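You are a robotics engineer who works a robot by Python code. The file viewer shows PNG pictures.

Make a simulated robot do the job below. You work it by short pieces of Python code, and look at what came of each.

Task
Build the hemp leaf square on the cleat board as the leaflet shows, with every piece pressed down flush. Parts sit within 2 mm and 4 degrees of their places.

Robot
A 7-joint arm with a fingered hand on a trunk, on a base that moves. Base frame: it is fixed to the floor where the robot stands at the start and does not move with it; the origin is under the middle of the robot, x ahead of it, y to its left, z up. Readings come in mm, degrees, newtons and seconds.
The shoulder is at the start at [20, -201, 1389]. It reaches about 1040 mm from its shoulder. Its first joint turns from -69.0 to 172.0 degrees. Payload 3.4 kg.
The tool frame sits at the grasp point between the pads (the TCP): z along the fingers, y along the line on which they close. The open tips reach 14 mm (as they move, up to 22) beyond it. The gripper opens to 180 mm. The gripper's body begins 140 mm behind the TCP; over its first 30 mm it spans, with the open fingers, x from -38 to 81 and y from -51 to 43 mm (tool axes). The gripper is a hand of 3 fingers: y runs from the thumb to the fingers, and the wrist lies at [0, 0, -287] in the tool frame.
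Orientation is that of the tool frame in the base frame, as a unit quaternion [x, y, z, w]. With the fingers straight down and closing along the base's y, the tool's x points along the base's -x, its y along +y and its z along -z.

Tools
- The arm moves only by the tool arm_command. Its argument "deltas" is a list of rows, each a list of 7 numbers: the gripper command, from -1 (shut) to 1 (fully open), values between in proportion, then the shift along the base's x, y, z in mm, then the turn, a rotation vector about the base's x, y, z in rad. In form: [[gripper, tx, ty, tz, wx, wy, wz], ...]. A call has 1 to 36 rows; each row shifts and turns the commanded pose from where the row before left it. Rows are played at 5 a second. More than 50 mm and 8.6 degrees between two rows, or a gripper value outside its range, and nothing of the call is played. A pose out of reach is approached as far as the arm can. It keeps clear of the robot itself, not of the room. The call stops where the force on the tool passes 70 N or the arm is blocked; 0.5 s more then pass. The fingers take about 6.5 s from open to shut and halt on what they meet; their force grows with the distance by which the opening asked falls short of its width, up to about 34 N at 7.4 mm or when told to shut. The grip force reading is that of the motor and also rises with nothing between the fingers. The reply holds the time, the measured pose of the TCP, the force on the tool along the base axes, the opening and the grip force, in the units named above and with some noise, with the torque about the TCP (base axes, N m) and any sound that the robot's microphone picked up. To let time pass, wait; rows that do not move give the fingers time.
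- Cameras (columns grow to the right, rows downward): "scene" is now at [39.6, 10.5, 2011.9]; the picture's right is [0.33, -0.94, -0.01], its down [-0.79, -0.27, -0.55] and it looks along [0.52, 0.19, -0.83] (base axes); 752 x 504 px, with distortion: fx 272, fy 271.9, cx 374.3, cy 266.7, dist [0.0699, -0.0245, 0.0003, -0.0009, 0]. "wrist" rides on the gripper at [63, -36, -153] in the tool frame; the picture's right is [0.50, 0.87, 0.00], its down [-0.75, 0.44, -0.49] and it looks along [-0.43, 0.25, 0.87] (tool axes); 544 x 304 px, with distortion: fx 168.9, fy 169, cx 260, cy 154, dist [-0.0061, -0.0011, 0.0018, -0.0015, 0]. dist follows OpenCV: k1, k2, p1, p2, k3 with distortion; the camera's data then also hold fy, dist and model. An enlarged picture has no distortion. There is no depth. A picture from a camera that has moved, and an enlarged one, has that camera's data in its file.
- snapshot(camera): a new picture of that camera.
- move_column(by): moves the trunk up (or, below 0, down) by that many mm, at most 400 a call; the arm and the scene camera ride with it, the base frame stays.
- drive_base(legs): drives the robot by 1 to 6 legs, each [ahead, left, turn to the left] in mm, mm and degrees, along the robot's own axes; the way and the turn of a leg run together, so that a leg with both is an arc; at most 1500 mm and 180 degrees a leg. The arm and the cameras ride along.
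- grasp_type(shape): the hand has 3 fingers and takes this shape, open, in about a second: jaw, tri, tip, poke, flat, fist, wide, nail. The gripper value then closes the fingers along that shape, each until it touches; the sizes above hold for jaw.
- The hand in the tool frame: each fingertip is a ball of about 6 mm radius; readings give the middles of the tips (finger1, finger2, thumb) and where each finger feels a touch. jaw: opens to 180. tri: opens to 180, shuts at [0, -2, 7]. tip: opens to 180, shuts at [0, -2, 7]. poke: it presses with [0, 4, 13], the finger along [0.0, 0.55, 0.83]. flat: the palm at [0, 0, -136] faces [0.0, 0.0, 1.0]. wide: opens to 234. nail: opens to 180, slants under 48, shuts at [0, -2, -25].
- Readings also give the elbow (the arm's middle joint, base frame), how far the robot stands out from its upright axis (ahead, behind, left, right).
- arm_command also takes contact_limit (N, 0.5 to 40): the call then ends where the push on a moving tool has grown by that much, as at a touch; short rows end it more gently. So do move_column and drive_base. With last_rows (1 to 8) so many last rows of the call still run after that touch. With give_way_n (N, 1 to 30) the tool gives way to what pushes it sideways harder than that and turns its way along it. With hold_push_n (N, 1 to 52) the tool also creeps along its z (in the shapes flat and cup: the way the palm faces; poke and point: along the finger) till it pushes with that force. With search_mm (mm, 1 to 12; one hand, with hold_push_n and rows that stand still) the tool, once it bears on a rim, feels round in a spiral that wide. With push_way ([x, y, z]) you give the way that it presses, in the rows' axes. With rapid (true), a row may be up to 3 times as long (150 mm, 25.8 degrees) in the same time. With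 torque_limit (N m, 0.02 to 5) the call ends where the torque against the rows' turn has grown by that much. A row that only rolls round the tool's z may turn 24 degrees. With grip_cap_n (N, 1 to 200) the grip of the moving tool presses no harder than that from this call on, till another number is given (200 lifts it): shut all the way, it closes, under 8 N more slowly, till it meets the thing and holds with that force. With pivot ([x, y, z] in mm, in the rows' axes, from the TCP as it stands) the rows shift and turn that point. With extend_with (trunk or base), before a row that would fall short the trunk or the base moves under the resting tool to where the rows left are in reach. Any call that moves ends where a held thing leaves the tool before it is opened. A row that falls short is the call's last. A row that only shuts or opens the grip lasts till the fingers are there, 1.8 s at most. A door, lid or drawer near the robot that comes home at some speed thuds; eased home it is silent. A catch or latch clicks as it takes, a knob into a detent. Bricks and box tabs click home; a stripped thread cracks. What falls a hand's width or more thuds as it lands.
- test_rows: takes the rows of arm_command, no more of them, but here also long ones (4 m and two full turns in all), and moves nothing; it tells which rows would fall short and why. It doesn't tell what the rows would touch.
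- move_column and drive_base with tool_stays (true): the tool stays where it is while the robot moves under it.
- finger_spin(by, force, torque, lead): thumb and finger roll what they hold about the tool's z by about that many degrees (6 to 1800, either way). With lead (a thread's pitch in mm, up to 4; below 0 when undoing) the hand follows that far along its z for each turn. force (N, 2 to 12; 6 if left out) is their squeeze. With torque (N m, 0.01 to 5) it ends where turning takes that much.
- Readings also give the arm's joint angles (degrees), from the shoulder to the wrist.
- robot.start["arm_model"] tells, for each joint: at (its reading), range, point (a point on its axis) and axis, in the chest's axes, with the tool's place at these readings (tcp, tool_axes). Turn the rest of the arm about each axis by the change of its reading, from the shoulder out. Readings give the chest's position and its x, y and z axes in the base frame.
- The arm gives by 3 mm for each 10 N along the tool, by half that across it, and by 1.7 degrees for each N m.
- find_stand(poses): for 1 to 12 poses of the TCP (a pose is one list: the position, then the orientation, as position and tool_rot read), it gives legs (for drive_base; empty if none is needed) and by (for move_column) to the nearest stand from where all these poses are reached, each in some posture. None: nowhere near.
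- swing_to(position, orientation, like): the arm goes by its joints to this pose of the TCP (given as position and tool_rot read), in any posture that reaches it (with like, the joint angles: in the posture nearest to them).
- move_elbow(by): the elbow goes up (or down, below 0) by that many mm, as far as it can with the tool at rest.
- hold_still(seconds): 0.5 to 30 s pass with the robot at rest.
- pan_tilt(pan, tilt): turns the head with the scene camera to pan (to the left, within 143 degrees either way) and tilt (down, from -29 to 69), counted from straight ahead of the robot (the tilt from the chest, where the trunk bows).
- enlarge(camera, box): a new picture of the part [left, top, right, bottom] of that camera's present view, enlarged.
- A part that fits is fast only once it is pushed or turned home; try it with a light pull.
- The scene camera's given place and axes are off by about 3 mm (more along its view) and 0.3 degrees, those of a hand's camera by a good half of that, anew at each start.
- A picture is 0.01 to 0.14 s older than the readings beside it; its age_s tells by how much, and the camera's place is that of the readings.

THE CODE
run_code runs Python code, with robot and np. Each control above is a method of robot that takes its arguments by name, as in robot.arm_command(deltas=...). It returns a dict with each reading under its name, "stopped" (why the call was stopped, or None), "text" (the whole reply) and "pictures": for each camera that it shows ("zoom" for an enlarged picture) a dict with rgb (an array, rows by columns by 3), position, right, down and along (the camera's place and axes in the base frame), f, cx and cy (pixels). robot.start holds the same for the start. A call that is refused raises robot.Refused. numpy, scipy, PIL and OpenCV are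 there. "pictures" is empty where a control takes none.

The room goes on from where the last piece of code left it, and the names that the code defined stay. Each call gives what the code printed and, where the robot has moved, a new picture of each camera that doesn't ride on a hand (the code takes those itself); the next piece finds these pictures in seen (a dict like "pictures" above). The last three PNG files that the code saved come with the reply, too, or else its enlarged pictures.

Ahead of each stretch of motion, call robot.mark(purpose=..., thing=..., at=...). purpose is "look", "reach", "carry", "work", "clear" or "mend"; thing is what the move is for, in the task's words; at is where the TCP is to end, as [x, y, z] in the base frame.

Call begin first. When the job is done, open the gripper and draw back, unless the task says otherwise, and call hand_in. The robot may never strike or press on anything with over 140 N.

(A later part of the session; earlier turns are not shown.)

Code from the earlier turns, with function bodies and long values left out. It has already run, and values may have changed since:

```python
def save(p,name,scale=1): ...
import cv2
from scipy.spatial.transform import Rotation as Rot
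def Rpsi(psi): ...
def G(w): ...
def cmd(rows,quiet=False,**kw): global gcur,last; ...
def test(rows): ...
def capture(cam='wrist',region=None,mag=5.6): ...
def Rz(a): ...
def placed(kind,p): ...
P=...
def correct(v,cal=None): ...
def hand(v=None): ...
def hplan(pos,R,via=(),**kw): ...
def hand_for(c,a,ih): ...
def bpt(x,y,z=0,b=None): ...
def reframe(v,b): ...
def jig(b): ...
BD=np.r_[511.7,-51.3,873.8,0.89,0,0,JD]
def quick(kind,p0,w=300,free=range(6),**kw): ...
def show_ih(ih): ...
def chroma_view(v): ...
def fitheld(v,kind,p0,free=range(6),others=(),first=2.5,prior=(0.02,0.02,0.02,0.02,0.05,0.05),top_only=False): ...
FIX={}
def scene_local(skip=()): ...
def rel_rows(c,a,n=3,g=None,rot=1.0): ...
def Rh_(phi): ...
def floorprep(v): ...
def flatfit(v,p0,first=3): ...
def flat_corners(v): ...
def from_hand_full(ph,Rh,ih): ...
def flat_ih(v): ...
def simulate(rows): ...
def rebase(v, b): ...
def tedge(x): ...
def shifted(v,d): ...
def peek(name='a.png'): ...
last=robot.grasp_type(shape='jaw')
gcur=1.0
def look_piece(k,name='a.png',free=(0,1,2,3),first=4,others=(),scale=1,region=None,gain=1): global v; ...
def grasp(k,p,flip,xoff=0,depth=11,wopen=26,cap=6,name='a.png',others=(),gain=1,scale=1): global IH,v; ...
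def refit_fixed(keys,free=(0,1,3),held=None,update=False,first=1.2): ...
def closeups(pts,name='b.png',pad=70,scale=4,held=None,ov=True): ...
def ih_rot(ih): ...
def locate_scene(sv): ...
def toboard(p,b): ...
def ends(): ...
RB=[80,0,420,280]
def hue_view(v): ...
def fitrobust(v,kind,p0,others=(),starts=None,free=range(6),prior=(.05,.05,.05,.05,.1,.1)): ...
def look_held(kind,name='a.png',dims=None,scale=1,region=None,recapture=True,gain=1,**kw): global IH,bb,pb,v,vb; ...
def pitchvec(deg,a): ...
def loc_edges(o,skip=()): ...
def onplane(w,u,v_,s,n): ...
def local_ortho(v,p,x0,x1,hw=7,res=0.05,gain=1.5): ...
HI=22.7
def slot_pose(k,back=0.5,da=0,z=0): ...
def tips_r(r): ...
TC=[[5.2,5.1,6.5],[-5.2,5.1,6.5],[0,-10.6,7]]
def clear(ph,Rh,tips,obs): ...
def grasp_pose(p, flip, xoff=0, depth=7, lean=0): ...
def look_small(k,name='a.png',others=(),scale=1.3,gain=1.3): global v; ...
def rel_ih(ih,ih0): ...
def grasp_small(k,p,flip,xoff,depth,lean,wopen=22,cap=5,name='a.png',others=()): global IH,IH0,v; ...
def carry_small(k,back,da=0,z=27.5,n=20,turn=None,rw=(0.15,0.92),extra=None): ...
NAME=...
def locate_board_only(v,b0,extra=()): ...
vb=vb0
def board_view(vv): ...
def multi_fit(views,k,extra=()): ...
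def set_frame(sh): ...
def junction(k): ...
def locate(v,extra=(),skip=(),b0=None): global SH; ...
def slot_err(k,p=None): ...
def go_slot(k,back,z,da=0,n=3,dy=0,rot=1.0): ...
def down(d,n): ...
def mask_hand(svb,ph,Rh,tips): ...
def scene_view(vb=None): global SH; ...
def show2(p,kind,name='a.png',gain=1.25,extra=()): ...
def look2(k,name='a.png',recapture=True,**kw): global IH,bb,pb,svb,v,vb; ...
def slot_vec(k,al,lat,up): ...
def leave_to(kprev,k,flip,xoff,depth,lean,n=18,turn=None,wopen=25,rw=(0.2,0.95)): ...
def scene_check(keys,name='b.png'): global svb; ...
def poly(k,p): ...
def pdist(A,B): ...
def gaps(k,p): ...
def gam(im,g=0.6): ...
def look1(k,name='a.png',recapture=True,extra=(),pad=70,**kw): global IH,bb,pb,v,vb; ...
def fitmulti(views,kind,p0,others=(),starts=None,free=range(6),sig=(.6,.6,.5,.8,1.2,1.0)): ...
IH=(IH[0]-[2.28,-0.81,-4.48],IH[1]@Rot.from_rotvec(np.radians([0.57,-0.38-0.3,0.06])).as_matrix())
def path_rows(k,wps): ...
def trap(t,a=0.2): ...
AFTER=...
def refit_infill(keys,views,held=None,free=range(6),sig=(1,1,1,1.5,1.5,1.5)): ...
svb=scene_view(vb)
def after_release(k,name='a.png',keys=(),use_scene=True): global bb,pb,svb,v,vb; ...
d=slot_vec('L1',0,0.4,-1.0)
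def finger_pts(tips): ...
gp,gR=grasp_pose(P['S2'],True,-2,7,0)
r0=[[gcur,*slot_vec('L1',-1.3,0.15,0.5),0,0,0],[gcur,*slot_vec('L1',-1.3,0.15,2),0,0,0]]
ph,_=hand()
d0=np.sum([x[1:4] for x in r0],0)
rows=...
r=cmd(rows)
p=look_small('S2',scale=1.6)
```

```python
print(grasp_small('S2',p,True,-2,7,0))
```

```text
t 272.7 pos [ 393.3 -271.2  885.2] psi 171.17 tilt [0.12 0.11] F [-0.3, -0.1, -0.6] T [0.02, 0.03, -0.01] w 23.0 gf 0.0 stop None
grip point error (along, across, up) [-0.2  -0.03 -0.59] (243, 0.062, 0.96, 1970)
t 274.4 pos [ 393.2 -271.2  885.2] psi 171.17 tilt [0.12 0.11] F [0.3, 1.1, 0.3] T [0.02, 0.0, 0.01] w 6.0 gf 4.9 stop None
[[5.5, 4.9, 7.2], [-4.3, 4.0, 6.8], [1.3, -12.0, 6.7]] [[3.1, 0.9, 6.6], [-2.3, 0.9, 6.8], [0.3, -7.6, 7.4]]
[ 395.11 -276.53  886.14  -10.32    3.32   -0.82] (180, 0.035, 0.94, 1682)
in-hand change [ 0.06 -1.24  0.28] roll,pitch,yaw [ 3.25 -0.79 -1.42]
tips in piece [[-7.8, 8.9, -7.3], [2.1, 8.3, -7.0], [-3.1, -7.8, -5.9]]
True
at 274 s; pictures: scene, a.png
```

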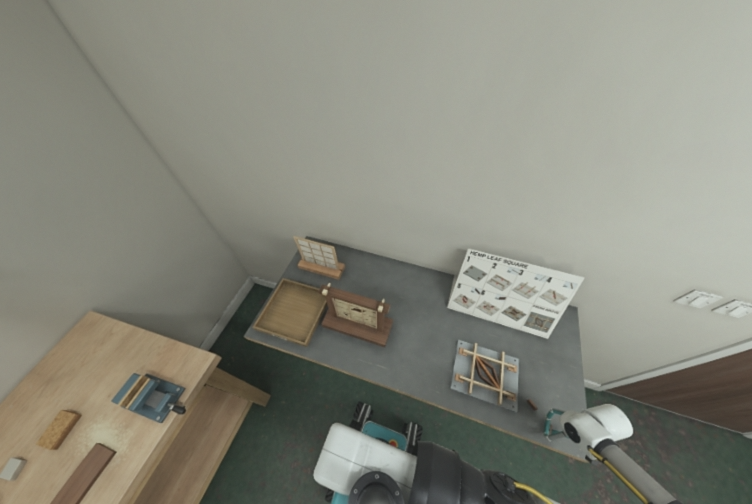

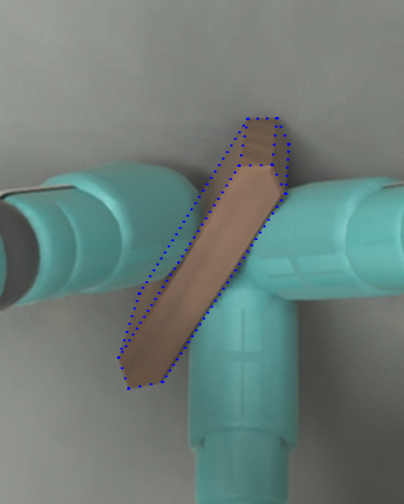

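```python
print(carry_small('S2',0.3,0,z=28))
look2('S2')
refit_infill(['L1','L3'],[vb,svb],held='S2')
look1('S2',name='b.png',recapture=False,extra=['L1','L3'])
```

```text
21 every row is in reach
t 279.0 pos [549.  -80.9 923. ] psi 137.38 tilt [-2.71 -1.9 ] F [-0.6, 0.4, 0.7] T [0.01, 0.01, -0.02] w 6.3 gf 5.3 stop None
[46.4, 63.4, -66.0, 116.6, 67.2, -87.5, 2.8] [[6.2, 3.4, 6.7], [-3.6, 3.1, 7.4], [1.3, -12.0, 6.7]] [[3.3, 0.5, 6.8], [-3.9, 0.1, 6.5], [0.0, -8.6, 6.9]]
True
board [512.33 -51.55 874.13   0.91  -0.02  -0.02] ((980, 0.038), 'shear 0.07', [-0.22, 0.22])
scene [508.86 -52.96 878.09   0.82  -0.15   0.18] ((1195, 0.053), 'shear 0.09', [-0.15, 0.13])
piece [ 34.8  -35.78  48.69 -43.66  -0.83   0.06] ([173, 106], 0.082, 0.68, 1393)
in-hand change [-0.03 -0.63  0.14] roll,pitch,yaw [-0.74  0.04  1.16]
S2 slot frame: point top [-0.56 -0.29 48.67] bottom [-0.58 -0.62 25.97] | blunt top [-0.06 -1.16 48.71] bottom [-0.08 -1.49 26.01]
L1 slot frame: point top [-0.64  0.63 24.58] bottom [0.32 0.34 1.9 ] | blunt top [ 0.22 -0.03 21.61] bottom [ 1.17 -0.32 -1.07]
    ([252, 268], 0.117, 0.6, 2226)
L3 slot frame: point top [ 0.14 -0.36 24.38] bottom [ 0.68 -0.3   1.68] | blunt top [ 0.95 -1.27 22.69] bottom [ 1.49 -1.21 -0.01]
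    ([281, 263], 0.152, 0.59, 2119)
piece [ 34.83 -35.79  48.58 -43.64  -0.85   0.1 ] ([173], 0.033, 0.93, 1394)
in-hand change [-0.03  0.02  0.11] roll,pitch,yaw [-0.02  0.04  0.02]
S2 slot frame: point top [-0.53 -0.27 48.55] bottom [-0.57 -0.61 25.85] | blunt top [-0.03 -1.15 48.61] bottom [-0.06 -1.49 25.92]
gaps at rim {'A2': 0.83, 'B1': -0.14, 'L3': 0.59, 'L1': 0.86}
at 279 s; pictures: scene, a.png, b.png
```

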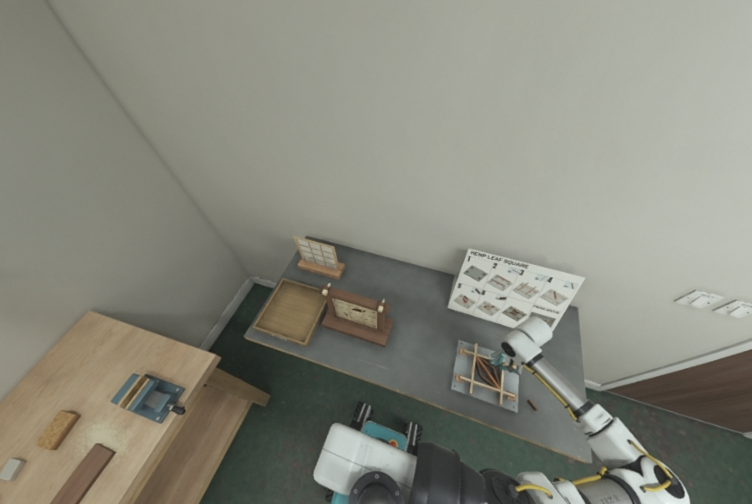

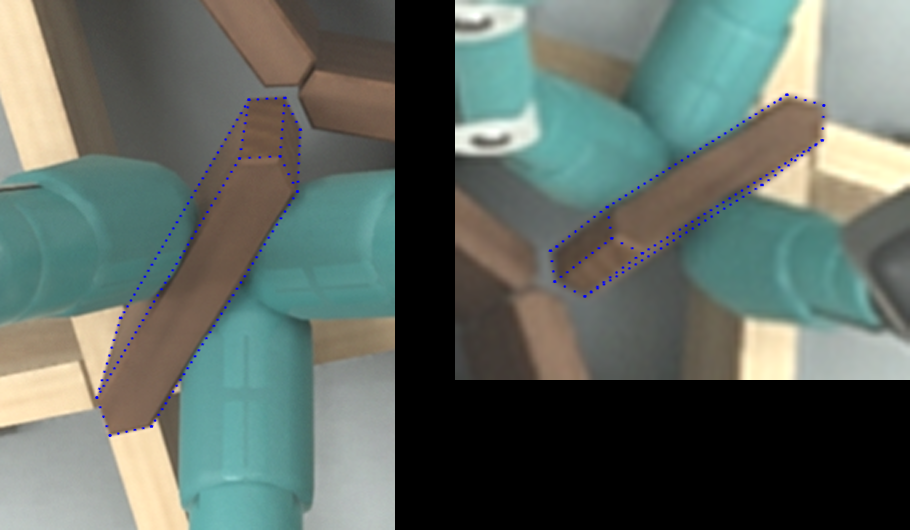

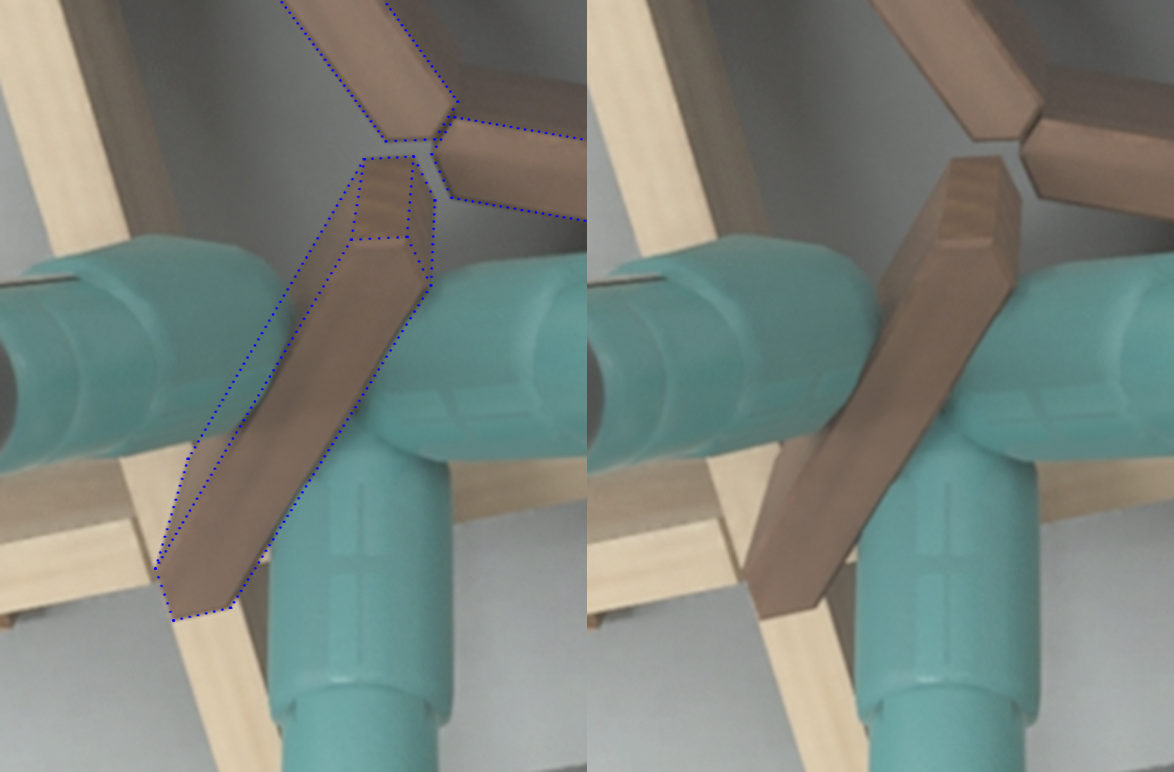

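```python
V_S2a=(vb,svb)
w=dict(vb); w['rgb']=gam(vb['rgb'],0.75)
save({'rgb':cv2.resize(w['rgb'],None,fx=0.8,fy=0.8)},'a.png')
for k in ('L1','L3','L2','L4'):
    p0=FIX[k].copy(); p0[2]=HI; p0[4:6]=0
    pp,q=fitmulti([vb,svb],'L',p0,others=scene_local(skip=(k,))[1]+placed('S',pb)[1],free=(0,1,3),sig=(1,1,1,1.5,1.5,1.5)); FIX[k]=pp; slot_err(k,pp); print(q)
closeups([[47,43,23],[-43,-47,23],[21,-21,23]],'b.png',pad=60,scale=3.5,held='S')
closeups([[47,43,23],[-43,-47,23],[21,-21,23]],'c.png',pad=60,scale=3.5,held='S',ov=False)
```

```text
L1 slot frame: point top [-0.47  0.34 23.63] bottom [0.13 0.34 0.93] | blunt top [ 0.35 -0.13 21.77] bottom [ 0.94 -0.13 -0.92]
([242, 283], 0.2, 0.5, 1736)
L3 slot frame: point top [ 0.31 -0.05 22.7 ] bottom [ 0.31 -0.05  0.  ] | blunt top [ 1.11 -1.25 22.7 ] bottom [ 1.11 -1.25  0.  ]
([281, 264], 0.164, 0.59, 2037)
L2 slot frame: point top [-1.1  -0.38 22.7 ] bottom [-1.1  -0.38 -0.  ] | blunt top [-0.31  0.03 22.7 ] bottom [-0.31  0.03 -0.  ]
([319, 276], 0.169, 0.53, 2323)
L4 slot frame: point top [-0.56  0.33 22.7 ] bottom [-0.56  0.33 -0.  ] | blunt top [ 0.23  0.13 22.7 ] bottom [ 0.23  0.13 -0.  ]
([322, 258], 0.128, 0.64, 2521)
at 279 s; pictures: a.png, b.png, c.png
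```

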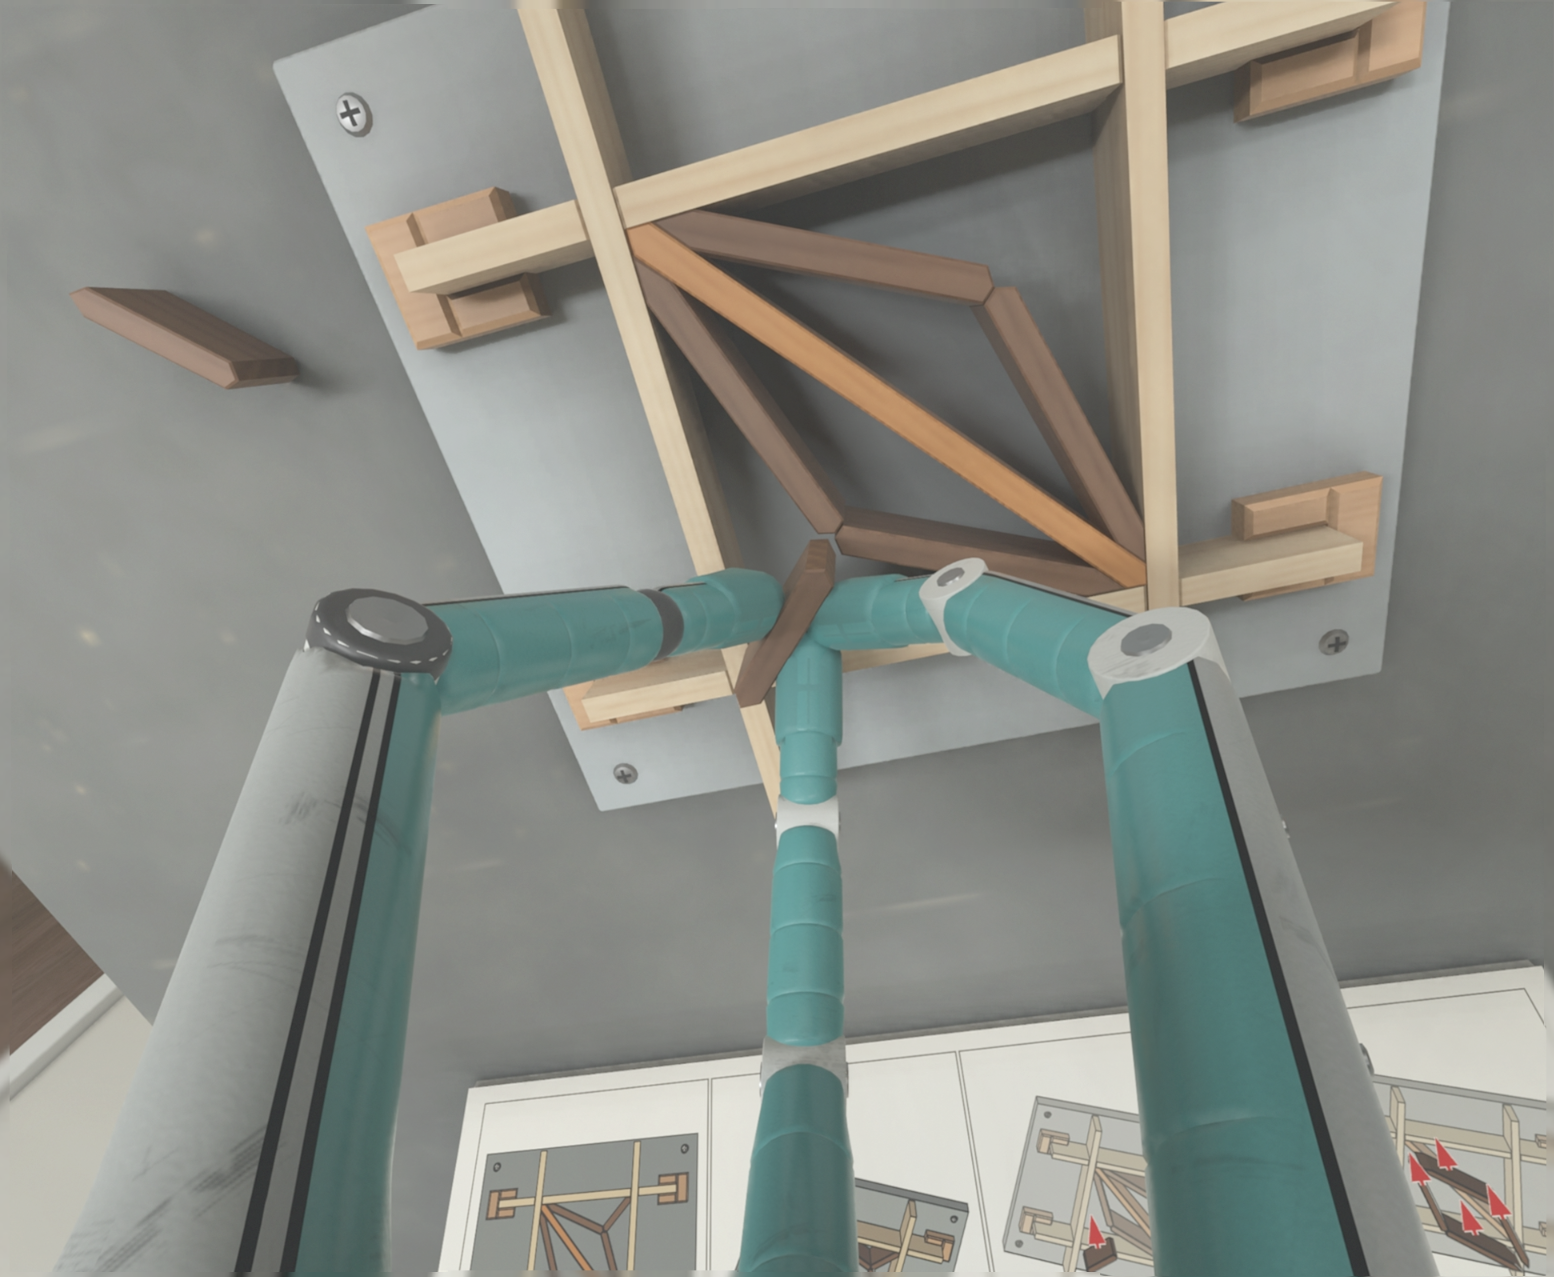

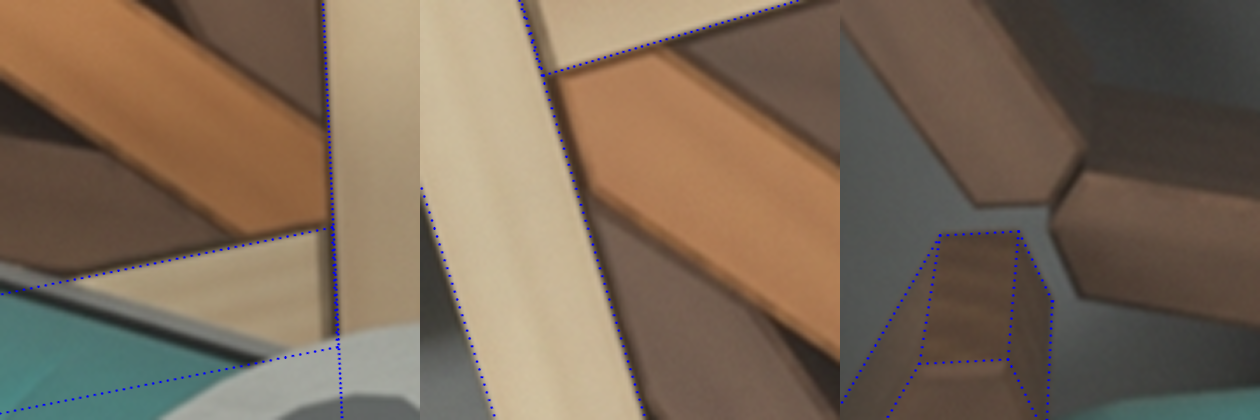

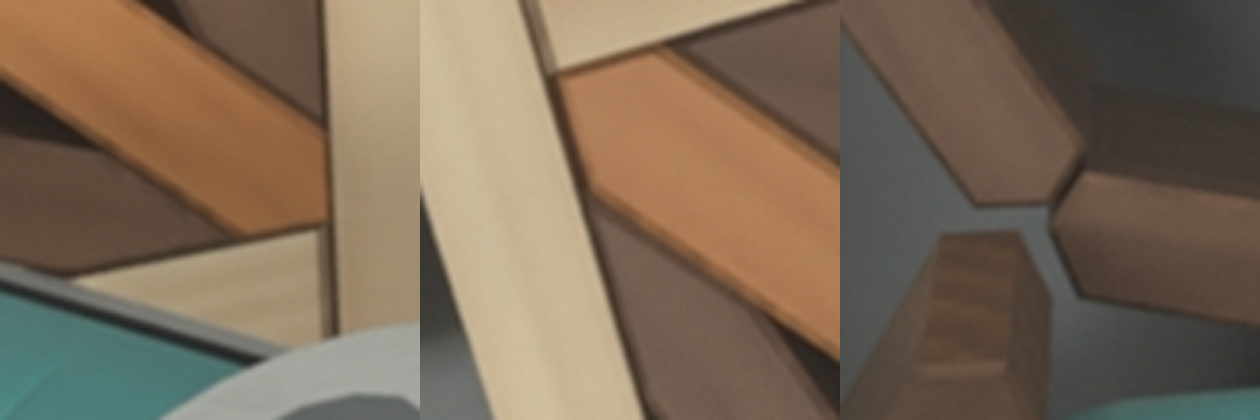

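```python
FIX['L1'][2]=HI; FIX['L1'][4:6]=0
def best_slot(k):
    res=[]
    for back in np.arange(0,1.6,0.1):
        for da in np.arange(-3,3.01,0.25):
            g=gaps(k,slot_pose(k,back,da,0)); res.append((min(g.values()),back,da,g))
    res.sort(key=lambda r:-r[0]); return res[:3]
for r in best_slot('S2'): print(r)
pp=slot_pose('S2',0.6,1.0,14); tp,tR=hand_for(pp[:3],pp[3],IH)
for z in (16,15,14,13,12,11):
    pp=slot_pose('S2',0.6,1.0,z); tp,tR=hand_for(pp[:3],pp[3],IH)
    print(z,clear(tp,tR,last['fingertips'],list(FIX.values())),clear(tp,tR,tips_r(14),list(FIX.values())))
```

```text
(0.44, np.float64(0.9), np.float64(2.0), {'A2': 0.66, 'B1': 0.44, 'L3': 0.51, 'L1': 0.51})
(0.43, np.float64(0.9), np.float64(1.75), {'A2': 0.66, 'B1': 0.47, 'L3': 0.61, 'L1': 0.43})
(0.43, np.float64(1.0), np.float64(2.0), {'A2': 0.73, 'B1': 0.51, 'L3': 0.43, 'L1': 0.43})
16 [4.4 2.6 5.6] [3.3 2.2 4.1]
15 [3.6 1.8 4.9] [2.3 1.2 3.2]
14 [2.8 1.2 4.3] [1.3 0.2 2.4]
13 [2.2 0.9 3.8] [ 0.3 -0.8  1.7]
12 [1.8 0.9 3.5] [-0.7 -1.7  1.2]
11 [1.7 0.9 3.2] [-1.7 -2.6  1.1]
at 279 s; pictures: none, as the robot has not moved
```

```python
cmd(go_slot('S2',0.8,24.0,da=1.8,n=3),contact_limit=2)
look1('S2',extra=['L1','L3'])
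```

```text
shift [-0.18  0.26 -1.81] turn [ 0.56 -0.65  0.47]
t 280.1 pos [547.8 -80.5 920.4] psi 137.90 tilt [-2.25 -1.71] F [0.3, -0.1, -0.5] T [-0.01, 0.02, -0.01] w 6.3 gf 5.0 stop None
board [511.06 -51.93 873.24   0.85   0.08   0.05] ((978, 0.039), 'shear 0.06', [-0.22, 0.23])
piece [ 34.58 -35.86  47.58 -43.09  -0.37   0.03] ([169], 0.025, 0.95, 1417)
in-hand change [-0.07  0.01  0.13] roll,pitch,yaw [0.04 0.08 0.05]
S2 slot frame: point top [-0.67 -0.31 47.57] bottom [-0.68 -0.45 24.87] | blunt top [-0.16 -1.56 47.59] bottom [-0.17 -1.71 24.89]
gaps at rim {'A2': 0.8, 'B1': 0.0, 'L3': 0.5, 'L1': 0.9}
at 280 s; pictures: scene, a.png
```

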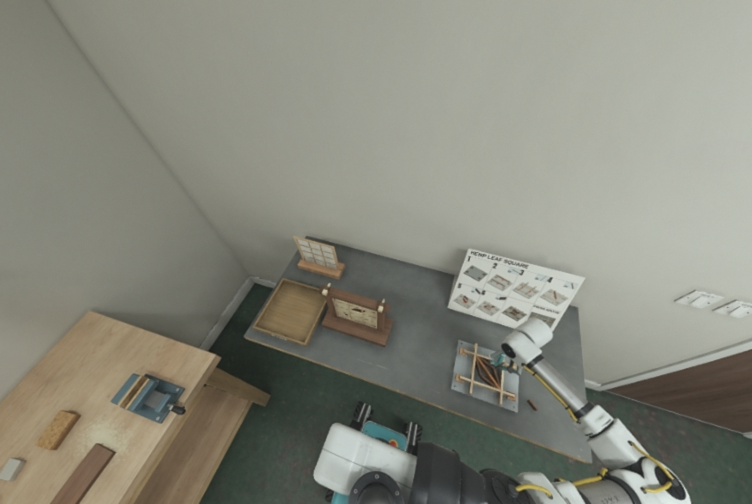

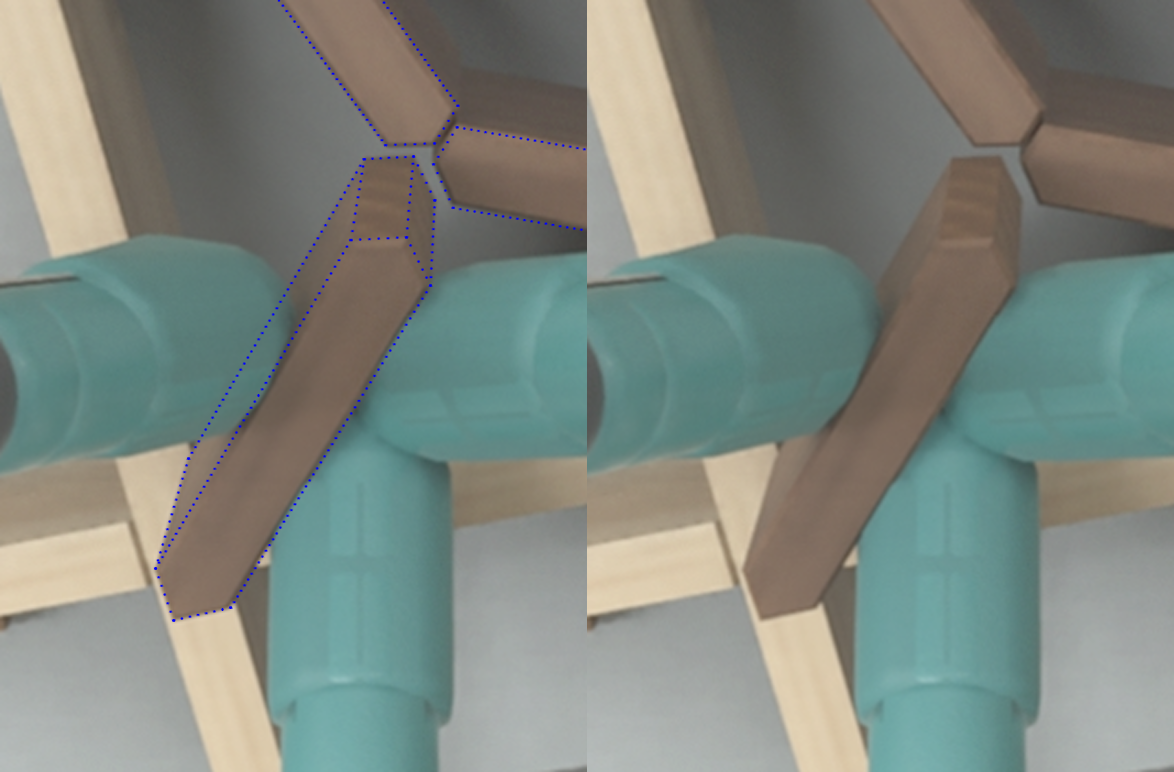

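```python
d=slot_vec('S2',-0.15,0.42,-0.6)
rows=[[gcur,*d,0,0,0]]+[[gcur,0,0,-x,0,0,0] for x in (0.8,1.0,1.2,1.6,1.8,1.6,1.0)]
cmd(rows,contact_limit=2.5)
look1('S2',extra=['L1','L3'],**AFTER)
```

```text
t 282.1 pos [549.4 -79.7 912.7] psi 137.89 tilt [-2.32 -1.56] F [0.4, -0.7, 0.9] T [0.0, 0.02, 0.0] w 6.3 gf 4.9 stop None
board [511.71 -52.19 874.34   0.89  -0.08  -0.  ] ((966, 0.043), 'shear 0.04', [-0.23, 0.25])
piece [ 35.54 -35.19  38.1  -43.3   -0.43  -0.23] ([165], 0.051, 0.95, 1116)
in-hand change [-0.02  0.01  0.06] roll,pitch,yaw [-0.08 -0.28 -0.2 ]
S2 slot frame: point top [-0.48  0.79 38.18] bottom [-0.39  0.62 15.48] | blunt top [ 0.04 -0.33 38.03] bottom [ 0.13 -0.5  15.33]
gaps at rim {'A2': -0.18, 'B1': 0.63, 'L3': 1.44, 'L1': 0.45}
at 282 s; pictures: scene, a.png
```

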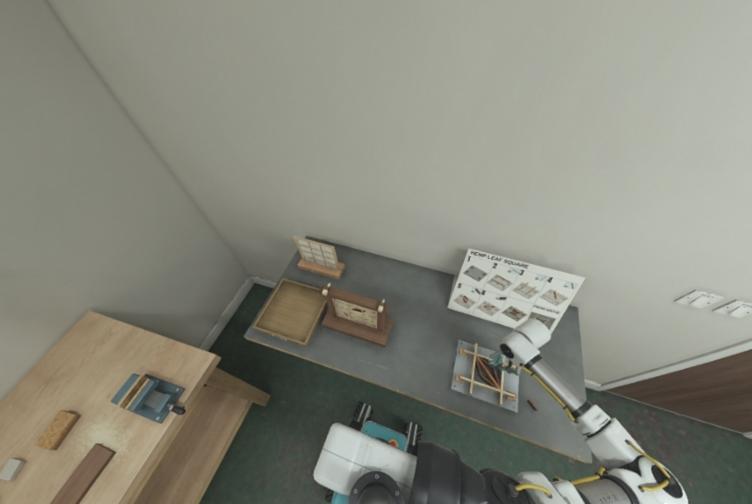

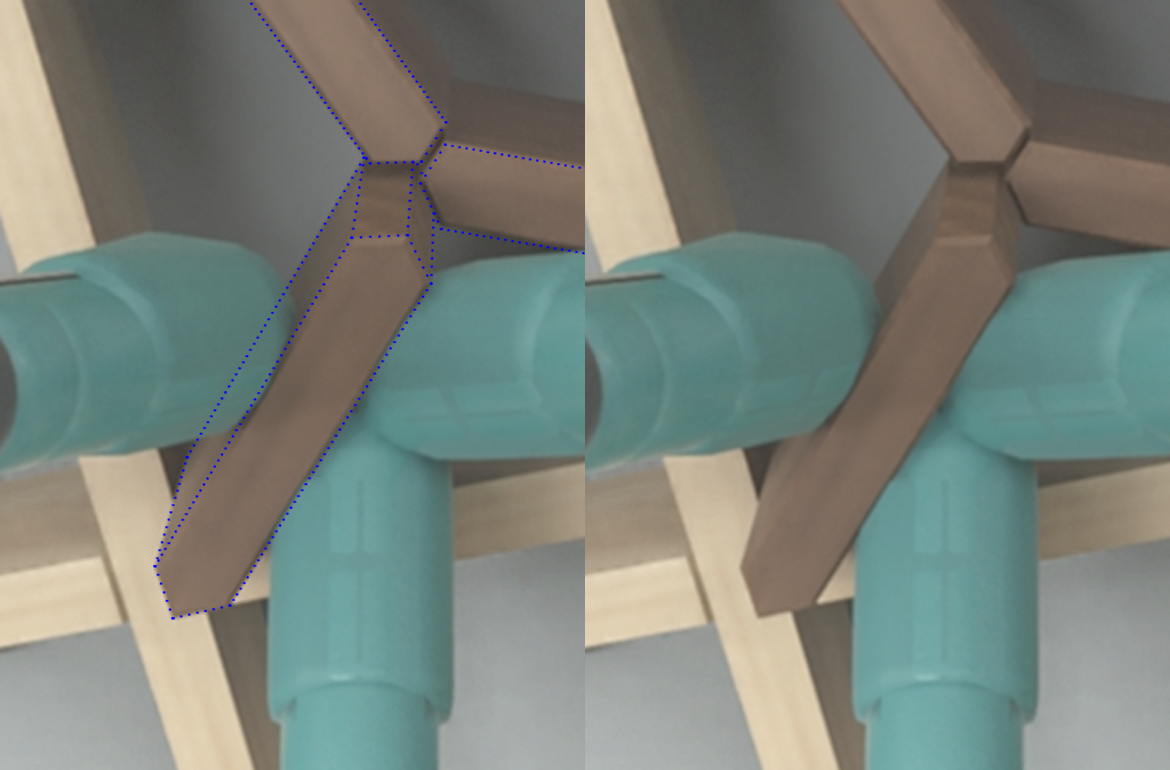

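```python
d=slot_vec('S2',-0.05,-0.5,-1.0)
r=cmd([[gcur,*(d/2),0,0,0]]*2,contact_limit=2.5)
if not r['stopped']:
    r=cmd([[G(15),0,0,0,0,0,0]]); print(r['fingertips'],r.get('touch'),r.get('sound'))
    print(r['text'])
    v=correct(capture(region=RB)); bb,q=locate(v); print('board',bb,q); vb=reframe(v,bb); svb=scene_view(vb)
    show2(slot_pose('S2',0.3),'S','a.png')
```

```text
t 283.2 pos [547.8 -81.2 909.6] psi 137.89 tilt [-2.32 -1.56] F [0.7, -0.6, 0.5] T [-0.02, 0.01, 0.03] w 6.3 gf 4.5 stop None
t 284.4 pos [547.7 -81.3 909.7] psi 137.89 tilt [-2.32 -1.56] F [-0.3, 0.0, -0.5] T [0.03, 0.01, 0.02] w 14.0 gf 0.1 stop None
[[11.3, 7.5, 6.3], [-11.8, 7.5, 6.6], [0.1, -13.0, 7.4]] None None
t: 284.4
position: [547.7, -81.3, 909.7]
tool_rot: [0.359, 0.933, -0.02, -0.014]
force: [-0.3, 0.0, -0.5]
mean force: [-0.02, 0.11, 0.01]
wrist_torque: [0.03, 0.01, 0.02]
width: 14.0
grasp_force: 0.1
shape: jaw
fingertips: [[11.3, 7.5, 6.3], [-11.8, 7.5, 6.6], [0.1, -13.0, 7.4]]
joint angles: [45.3, 63.3, -66.4, 116.1, 65.9, -85.8, 2.2]
elbow: [260.4, -272.6, 1260.9]
joints allow a turn about the tool's z of: [190.0, -170.0]
trunk travel left (down, up): [-496.0, 47.0]
robot x, y, heading: [88.9, 257.7, 0.2]
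stands out: [528.0, 273.0, 264.0, 618.0]
chest position: [92.7, 249.9, 1388.4]
chest axes: [[1.0, 0.0, -0.0035], [0.0001, 1.0, 0.0052], [0.0035, -0.0052, 1.0]]
head pan, tilt: [19.3, 56.5]
board [510.53 -51.24 873.5    0.83   0.01   0.05] ((989, 0.045), 'shear 0.03', [-0.25, 0.28])
scene [508.85 -52.96 878.21   0.83  -0.15   0.16] ((1181, 0.05), 'shear 0.09', [-0.17, 0.12])
at 284 s; pictures: scene, a.png
```

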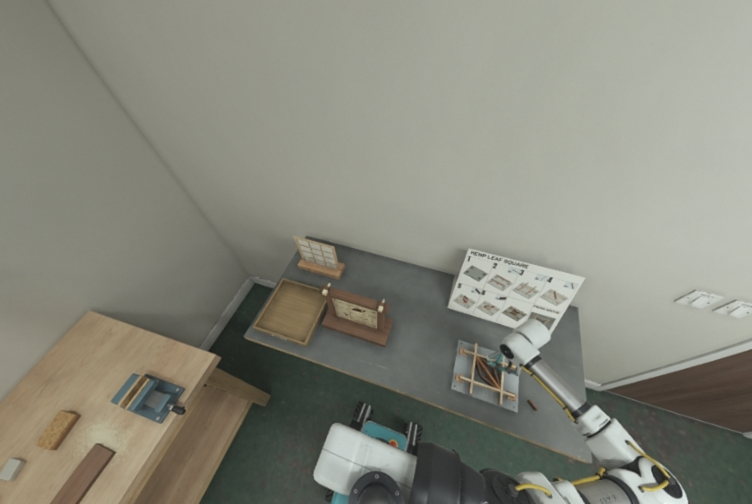

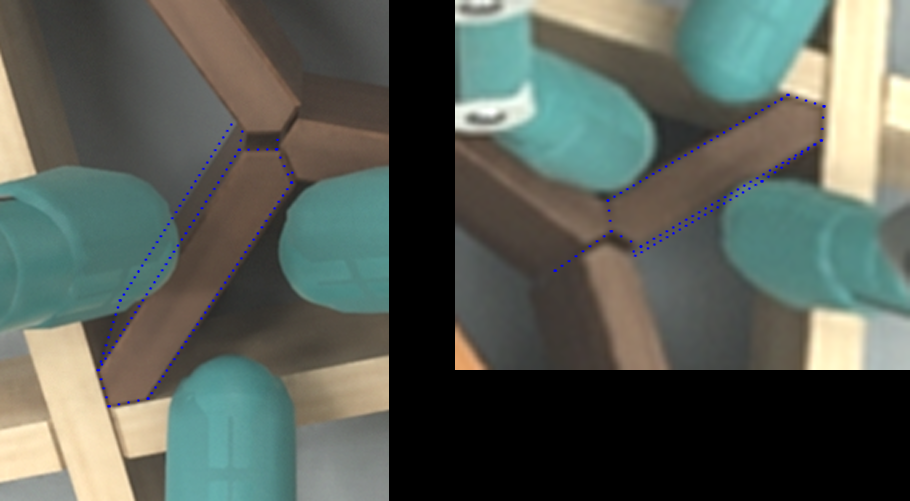

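```python
FIX['S2']=slot_pose('S2',0.2)
V_S2b=(vb,svb)
refit_infill(['S2'],[vb,svb],sig=(1.5,1.5,1.5,2,2,2))
multi_fit([vb,svb],'S2')
for k in ('L1','L3','D','L2','L4'): multi_fit([vb,svb],k)
print(hand(vb))
closeups([[22,-22,23],[46,-46,23]],'b.png',pad=70,scale=4,ov=False)
```

```text
S2 slot frame: point top [-1.02 -0.32 24.85] bottom [-0.32 -0.07  2.16] | blunt top [-0.49  0.43 23.67] bottom [0.22 0.68 0.98]
    ([128, 78], 0.13, 0.62, 975)
S2 [ 35.33 -35.27  23.62 313.53   0.67  -2.47] (94, 0.114) ends [[48.47, -49.11, 24.45], [22.2, -21.43, 22.8]]
L1 [35.75 11.05 21.28 67.42  0.   -0.31] (132, 0.062) ends [[49.35, 43.74, 21.47], [22.16, -21.64, 21.09]]
L3 [-12.87 -35.19  23.47 203.67   0.     0.69] (295, 0.054) ends [[-45.29, -49.41, 23.04], [19.55, -20.98, 23.89]]
D [-0.14  0.44 22.95 44.95  0.   -0.03] (541, 0.031) ends [[48.91, 49.4, 22.98], [-49.19, -48.52, 22.92]]
L2 [-35.67 -11.    22.65 247.4    0.    -0.37] (295, 0.058) ends [[-49.27, -43.68, 22.88], [-22.07, 21.68, 22.42]]
L4 [11.17 35.74 22.74 22.53  0.   -0.69] (295, 0.056) ends [[43.87, 49.3, 23.17], [-21.52, 22.18, 22.32]]
(array([ 36.7 , -30.17,  36.92]), array([[-0.73,  0.68, -0.04],
       [ 0.68,  0.73, -0.03],
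       [ 0.01, -0.05, -1.  ]]))
at 284 s; pictures: b.png
```

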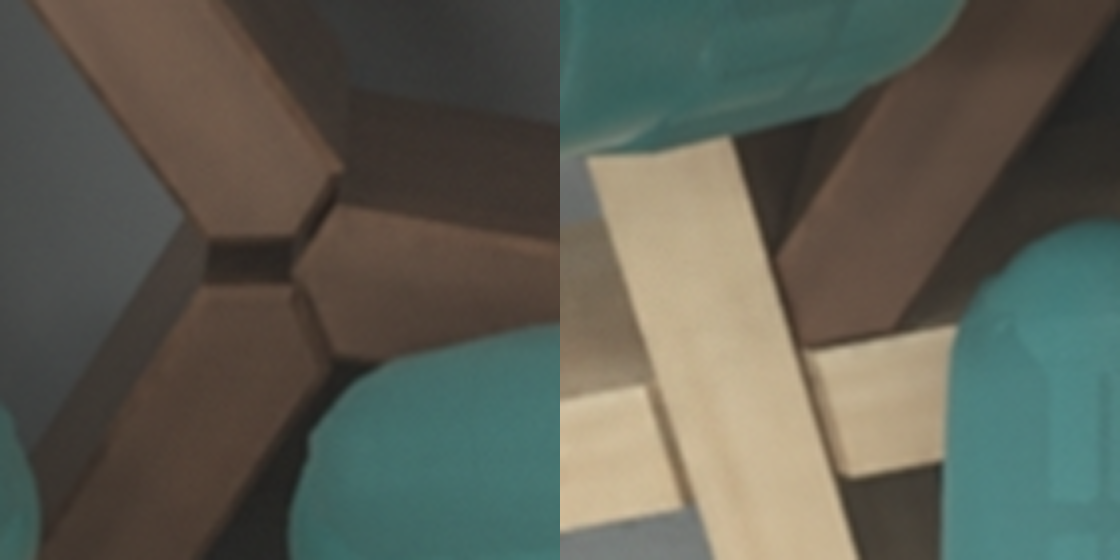

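```python
def press_pose(x,y,psi,z):
    R=Rpsi(psi); return np.array([x,y,z+6])-R@[0,-1.5,7],R
def rel_to(tp,tR,n,g=None):
    ph,Rh=hand(vb); Rb=Rz(BD[3]); d=Rb@(tp-ph); w=Rb@Rot.from_matrix(tR@Rh.T).as_rotvec(); print('shift',d,'turn',np.degrees(w))
    return d,w
tp,tR=press_pose(35.3,-35.3,135,23+3.5)
d,w=rel_to(tp,tR,3)
robot.mark(purpose='work',thing=NAME['S2'],at=[float(x) for x in bpt(*(tp-[0,0,4]))])
rows=[[gcur,0,0,d[2]*.8,*(w*.3)],[G(8),d[0]*.5,d[1]*.5,d[2]*.2,*(w*.4)],[-1,d[0]*.5,d[1]*.5,0,*(w*.3)]]
r=cmd(rows); print(r['fingertips'],r.get('touch'))
r=cmd([[-1,0,0,-1.2,0,0,0]]*7,contact_limit=7); print(r['text'])
v=correct(capture(region=RB)); bb,q=locate(v); print('board',bb,q); vb=reframe(v,bb); print(hand(vb))
ph,Rh=hand(vb); print('tips',(ph+np.array(r['fingertips'])@Rh.T).round(1))
closeups([[22,-22,23],[46,-46,23]],'b.png',pad=70,scale=4,ov=False)
```

```text
shift [-0.28 -4.08  2.58] turn [ 1.61 -2.46 -2.11]
t 285.6 pos [548.3 -83.5 913.5] psi 136.06 tilt [0. 0.] F [0.2, 0.6, 0.4] T [0.0, 0.01, -0.05] w 0.2 gf 3.3 stop None
[[4.7, 2.4, 8.1], [-5.9, 3.8, 7.6], [-0.3, -5.7, 8.5]] None
t 287.7 pos [548.2 -85.3 910.1] psi 136.06 tilt [0. 0.] F [0.2, 0.3, 1.8] T [0.04, 0.0, -0.02] w 0.2 gf 3.1 stop stopped in row 7: the force on the tool changed by as much as was asked; the commanded pose now lies on the row's line, as far along as the tool got
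t: 287.7
position: [548.2, -85.3, 910.1]
tool_rot: [0.374, 0.927, 0.0, 0.0]
force: [0.2, 0.3, 1.8]
wrist_torque: [0.04, 0.0, -0.02]
width: 0.2
grasp_force: 3.1
shape: jaw
fingertips: [[5.3, 2.9, 6.8], [-5.4, 2.7, 6.9], [-0.2, -4.2, 7.2]]
joint angles: [43.4, 65.7, -65.5, 117.4, 65.1, -81.7, 3.4]
elbow: [246.1, -281.1, 1261.9]
joints allow a turn about the tool's z of: [170.0, -170.0]
trunk travel left (down, up): [-495.0, 47.0]
robot x, y, heading: [88.8, 257.7, 0.2]
stands out: [521.0, 273.0, 264.0, 626.0]
chest position: [90.6, 250.7, 1389.3]
chest axes: [[1.0, 0.0, -0.0031], [0.0001, 1.0, 0.0049], [0.0031, -0.0049, 1.0]]
head pan, tilt: [19.3, 56.5]
stopped in row 7: the force on the tool changed by as much as was asked; the commanded pose now lies on the row's line, as far along as the tool got
board [511.72 -51.4  874.79   0.91   0.05   0.1 ] ((842, 0.047), 'shear 0.11', [-0.24, 0.27])
(array([ 36.69, -34.6 ,  36.5 ]), array([[-0.71,  0.71,  0.  ],
       [ 0.71,  0.71,  0.  ],
       [ 0.  ,  0.  , -1.  ]]))
tips [[ 35.  -28.8  29.7]
 [ 42.4 -36.5  29.6]
 [ 33.9 -37.7  29.3]]
at 288 s; pictures: scene, b.png
```

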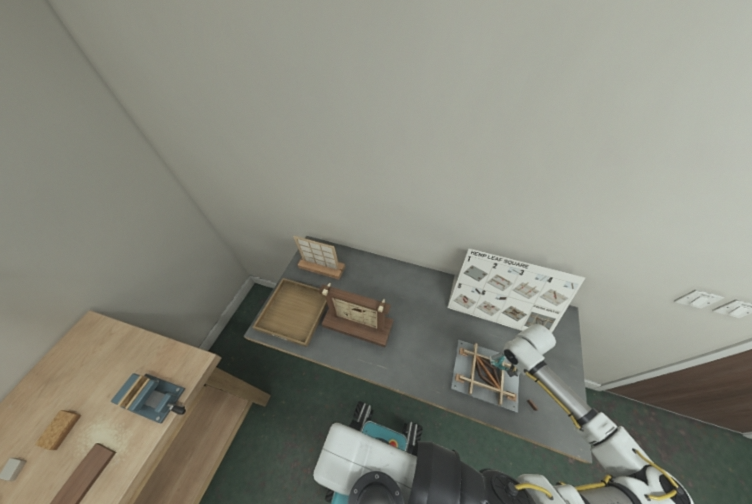

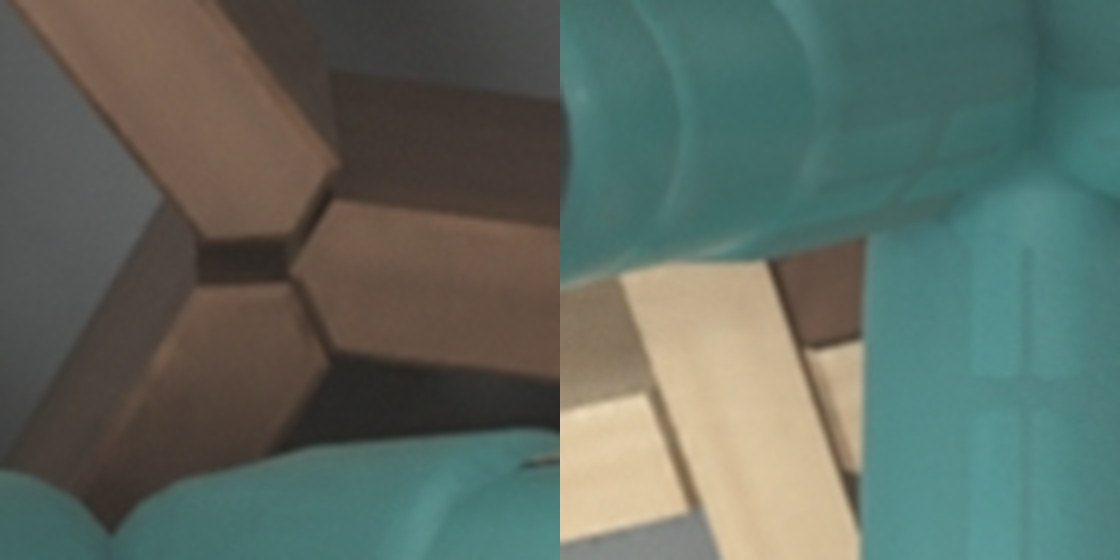

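```python
FIX['S2']=slot_pose('S2',0.3)
if leave_to('S1','S1',False,-2,7,0,n=16):
    p=look_small('S1')
```

```text
23 every row is in reach
t 292.7 pos [ 457.1 -214.9  912.6] psi 228.77 tilt [0.02 0.51] F [-0.1, -0.1, 0.4] T [0.01, 0.0, -0.02] w 23.9 gf 0.0 stop None
[37.4, 88.2, -68.3, 121.8, 71.3, -64.7, -101.4] [143.3, -324.1, 1363.8]
S1 [ 458.06 -220.85  884.25  229.1 ] -> [ 457.95 -221.27  884.66  228.87    0.      0.  ] (230, 0.064, 0.89, 2065)
hand [ 457.21 -216.26  912.78] psi 228.79 tilt [-0.01  0.46]
dims [38.64  7.11 21.93  3.93  2.57  2.52]
at 293 s; pictures: scene, a.png
```

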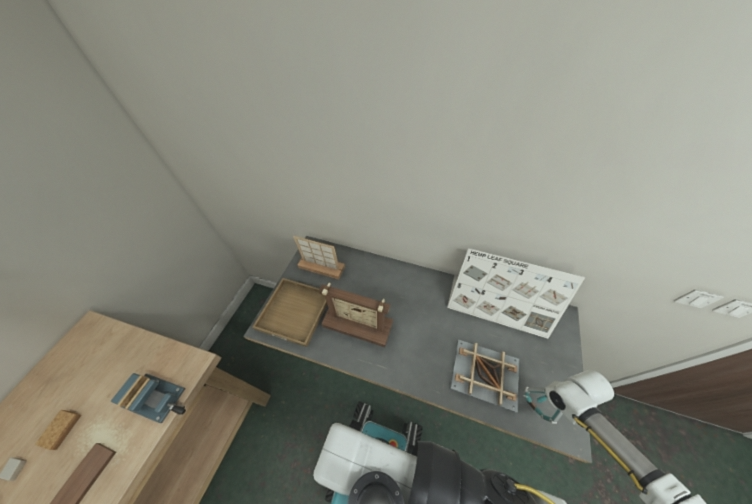

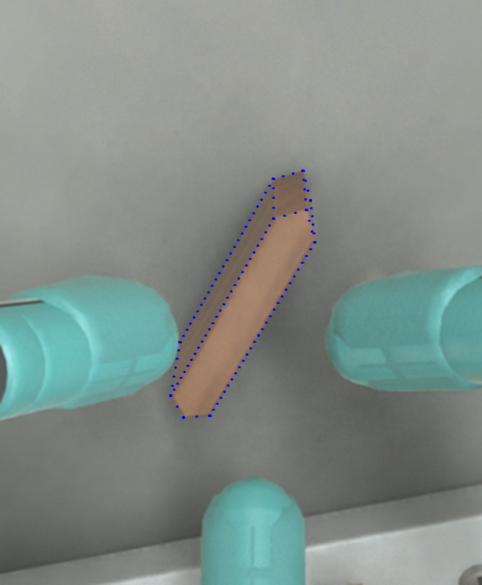

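```python
scene_check(['L1','L3','L2','L4','S2'])
SV_noS1=svb
print(grasp_small('S1',p,False,-2,7,0))
```

```text
scene [508.75 -52.94 878.25   0.82  -0.2    0.22] ((1492, 0.062), 'shear -0.00', [-0.15, 0.21])
L1 slot frame: point top [-0.99 -0.05 22.7 ] bottom [-0.99 -0.05  0.  ] | blunt top [-0.24 -0.48 22.7 ] bottom [-0.24 -0.48  0.  ]
([262], 0.335, 0.44, 361)
L3 slot frame: point top [ 0.62  0.63 22.7 ] bottom [0.62 0.63 0.  ] | blunt top [ 1.4  -1.18 22.7 ] bottom [ 1.4  -1.18  0.  ]
([242], 0.23, 0.46, 298)
L2 slot frame: point top [-1.71 -0.34 22.7 ] bottom [-1.71 -0.34  0.  ] | blunt top [-0.95  0.5  22.7 ] bottom [-0.95  0.5   0.  ]
([273], 0.24, 0.43, 324)
L4 slot frame: point top [-1.43  0.52 22.7 ] bottom [-1.43  0.52  0.  ] | blunt top [-0.67 -0.26 22.7 ] bottom [-0.67 -0.26  0.  ]
([271], 0.205, 0.49, 422)
S2 slot frame: point top [-0.44  0.19 22.7 ] bottom [-0.44  0.19  0.  ] | blunt top [ 0.09  0.72 22.7 ] bottom [0.09 0.72 0.  ]
([172], 0.166, 0.55, 246)
t 294.6 pos [ 456.2 -216.4  884.2] psi 228.77 tilt [-0.36 -0.04] F [0.1, 0.6, -0.8] T [0.01, 0.01, -0.02] w 21.7 gf 0.0 stop None
grip point error (along, across, up) [-0.28 -0.08  0.06] (239, 0.056, 0.87, 1968)
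t 295.9 pos [ 456.3 -216.4  884.2] psi 228.77 tilt [-0.36 -0.04] F [-0.8, -0.3, 0.3] T [-0.04, 0.0, 0.0] w 6.0 gf 5.1 stop None
[[4.0, 6.0, 6.6], [-6.0, 5.5, 7.4], [1.2, -10.6, 7.3]] [[2.4, 2.6, 5.7], [-4.7, 2.3, 7.4], [-0.1, -5.4, 7.6]]
[ 456.3  -221.98  886.52 -133.33   -3.24    1.91] (178, 0.037, 0.93, 1735)
in-hand change [ 0.07  0.7  -1.36] roll,pitch,yaw [-3.04  2.39 -2.02]
tips in piece [[2.6, -8.2, -8.3], [-7.4, -8.0, -9.5], [-0.8, 8.3, -8.3]]
True
at 296 s; pictures: scene, b.png, a.png
```

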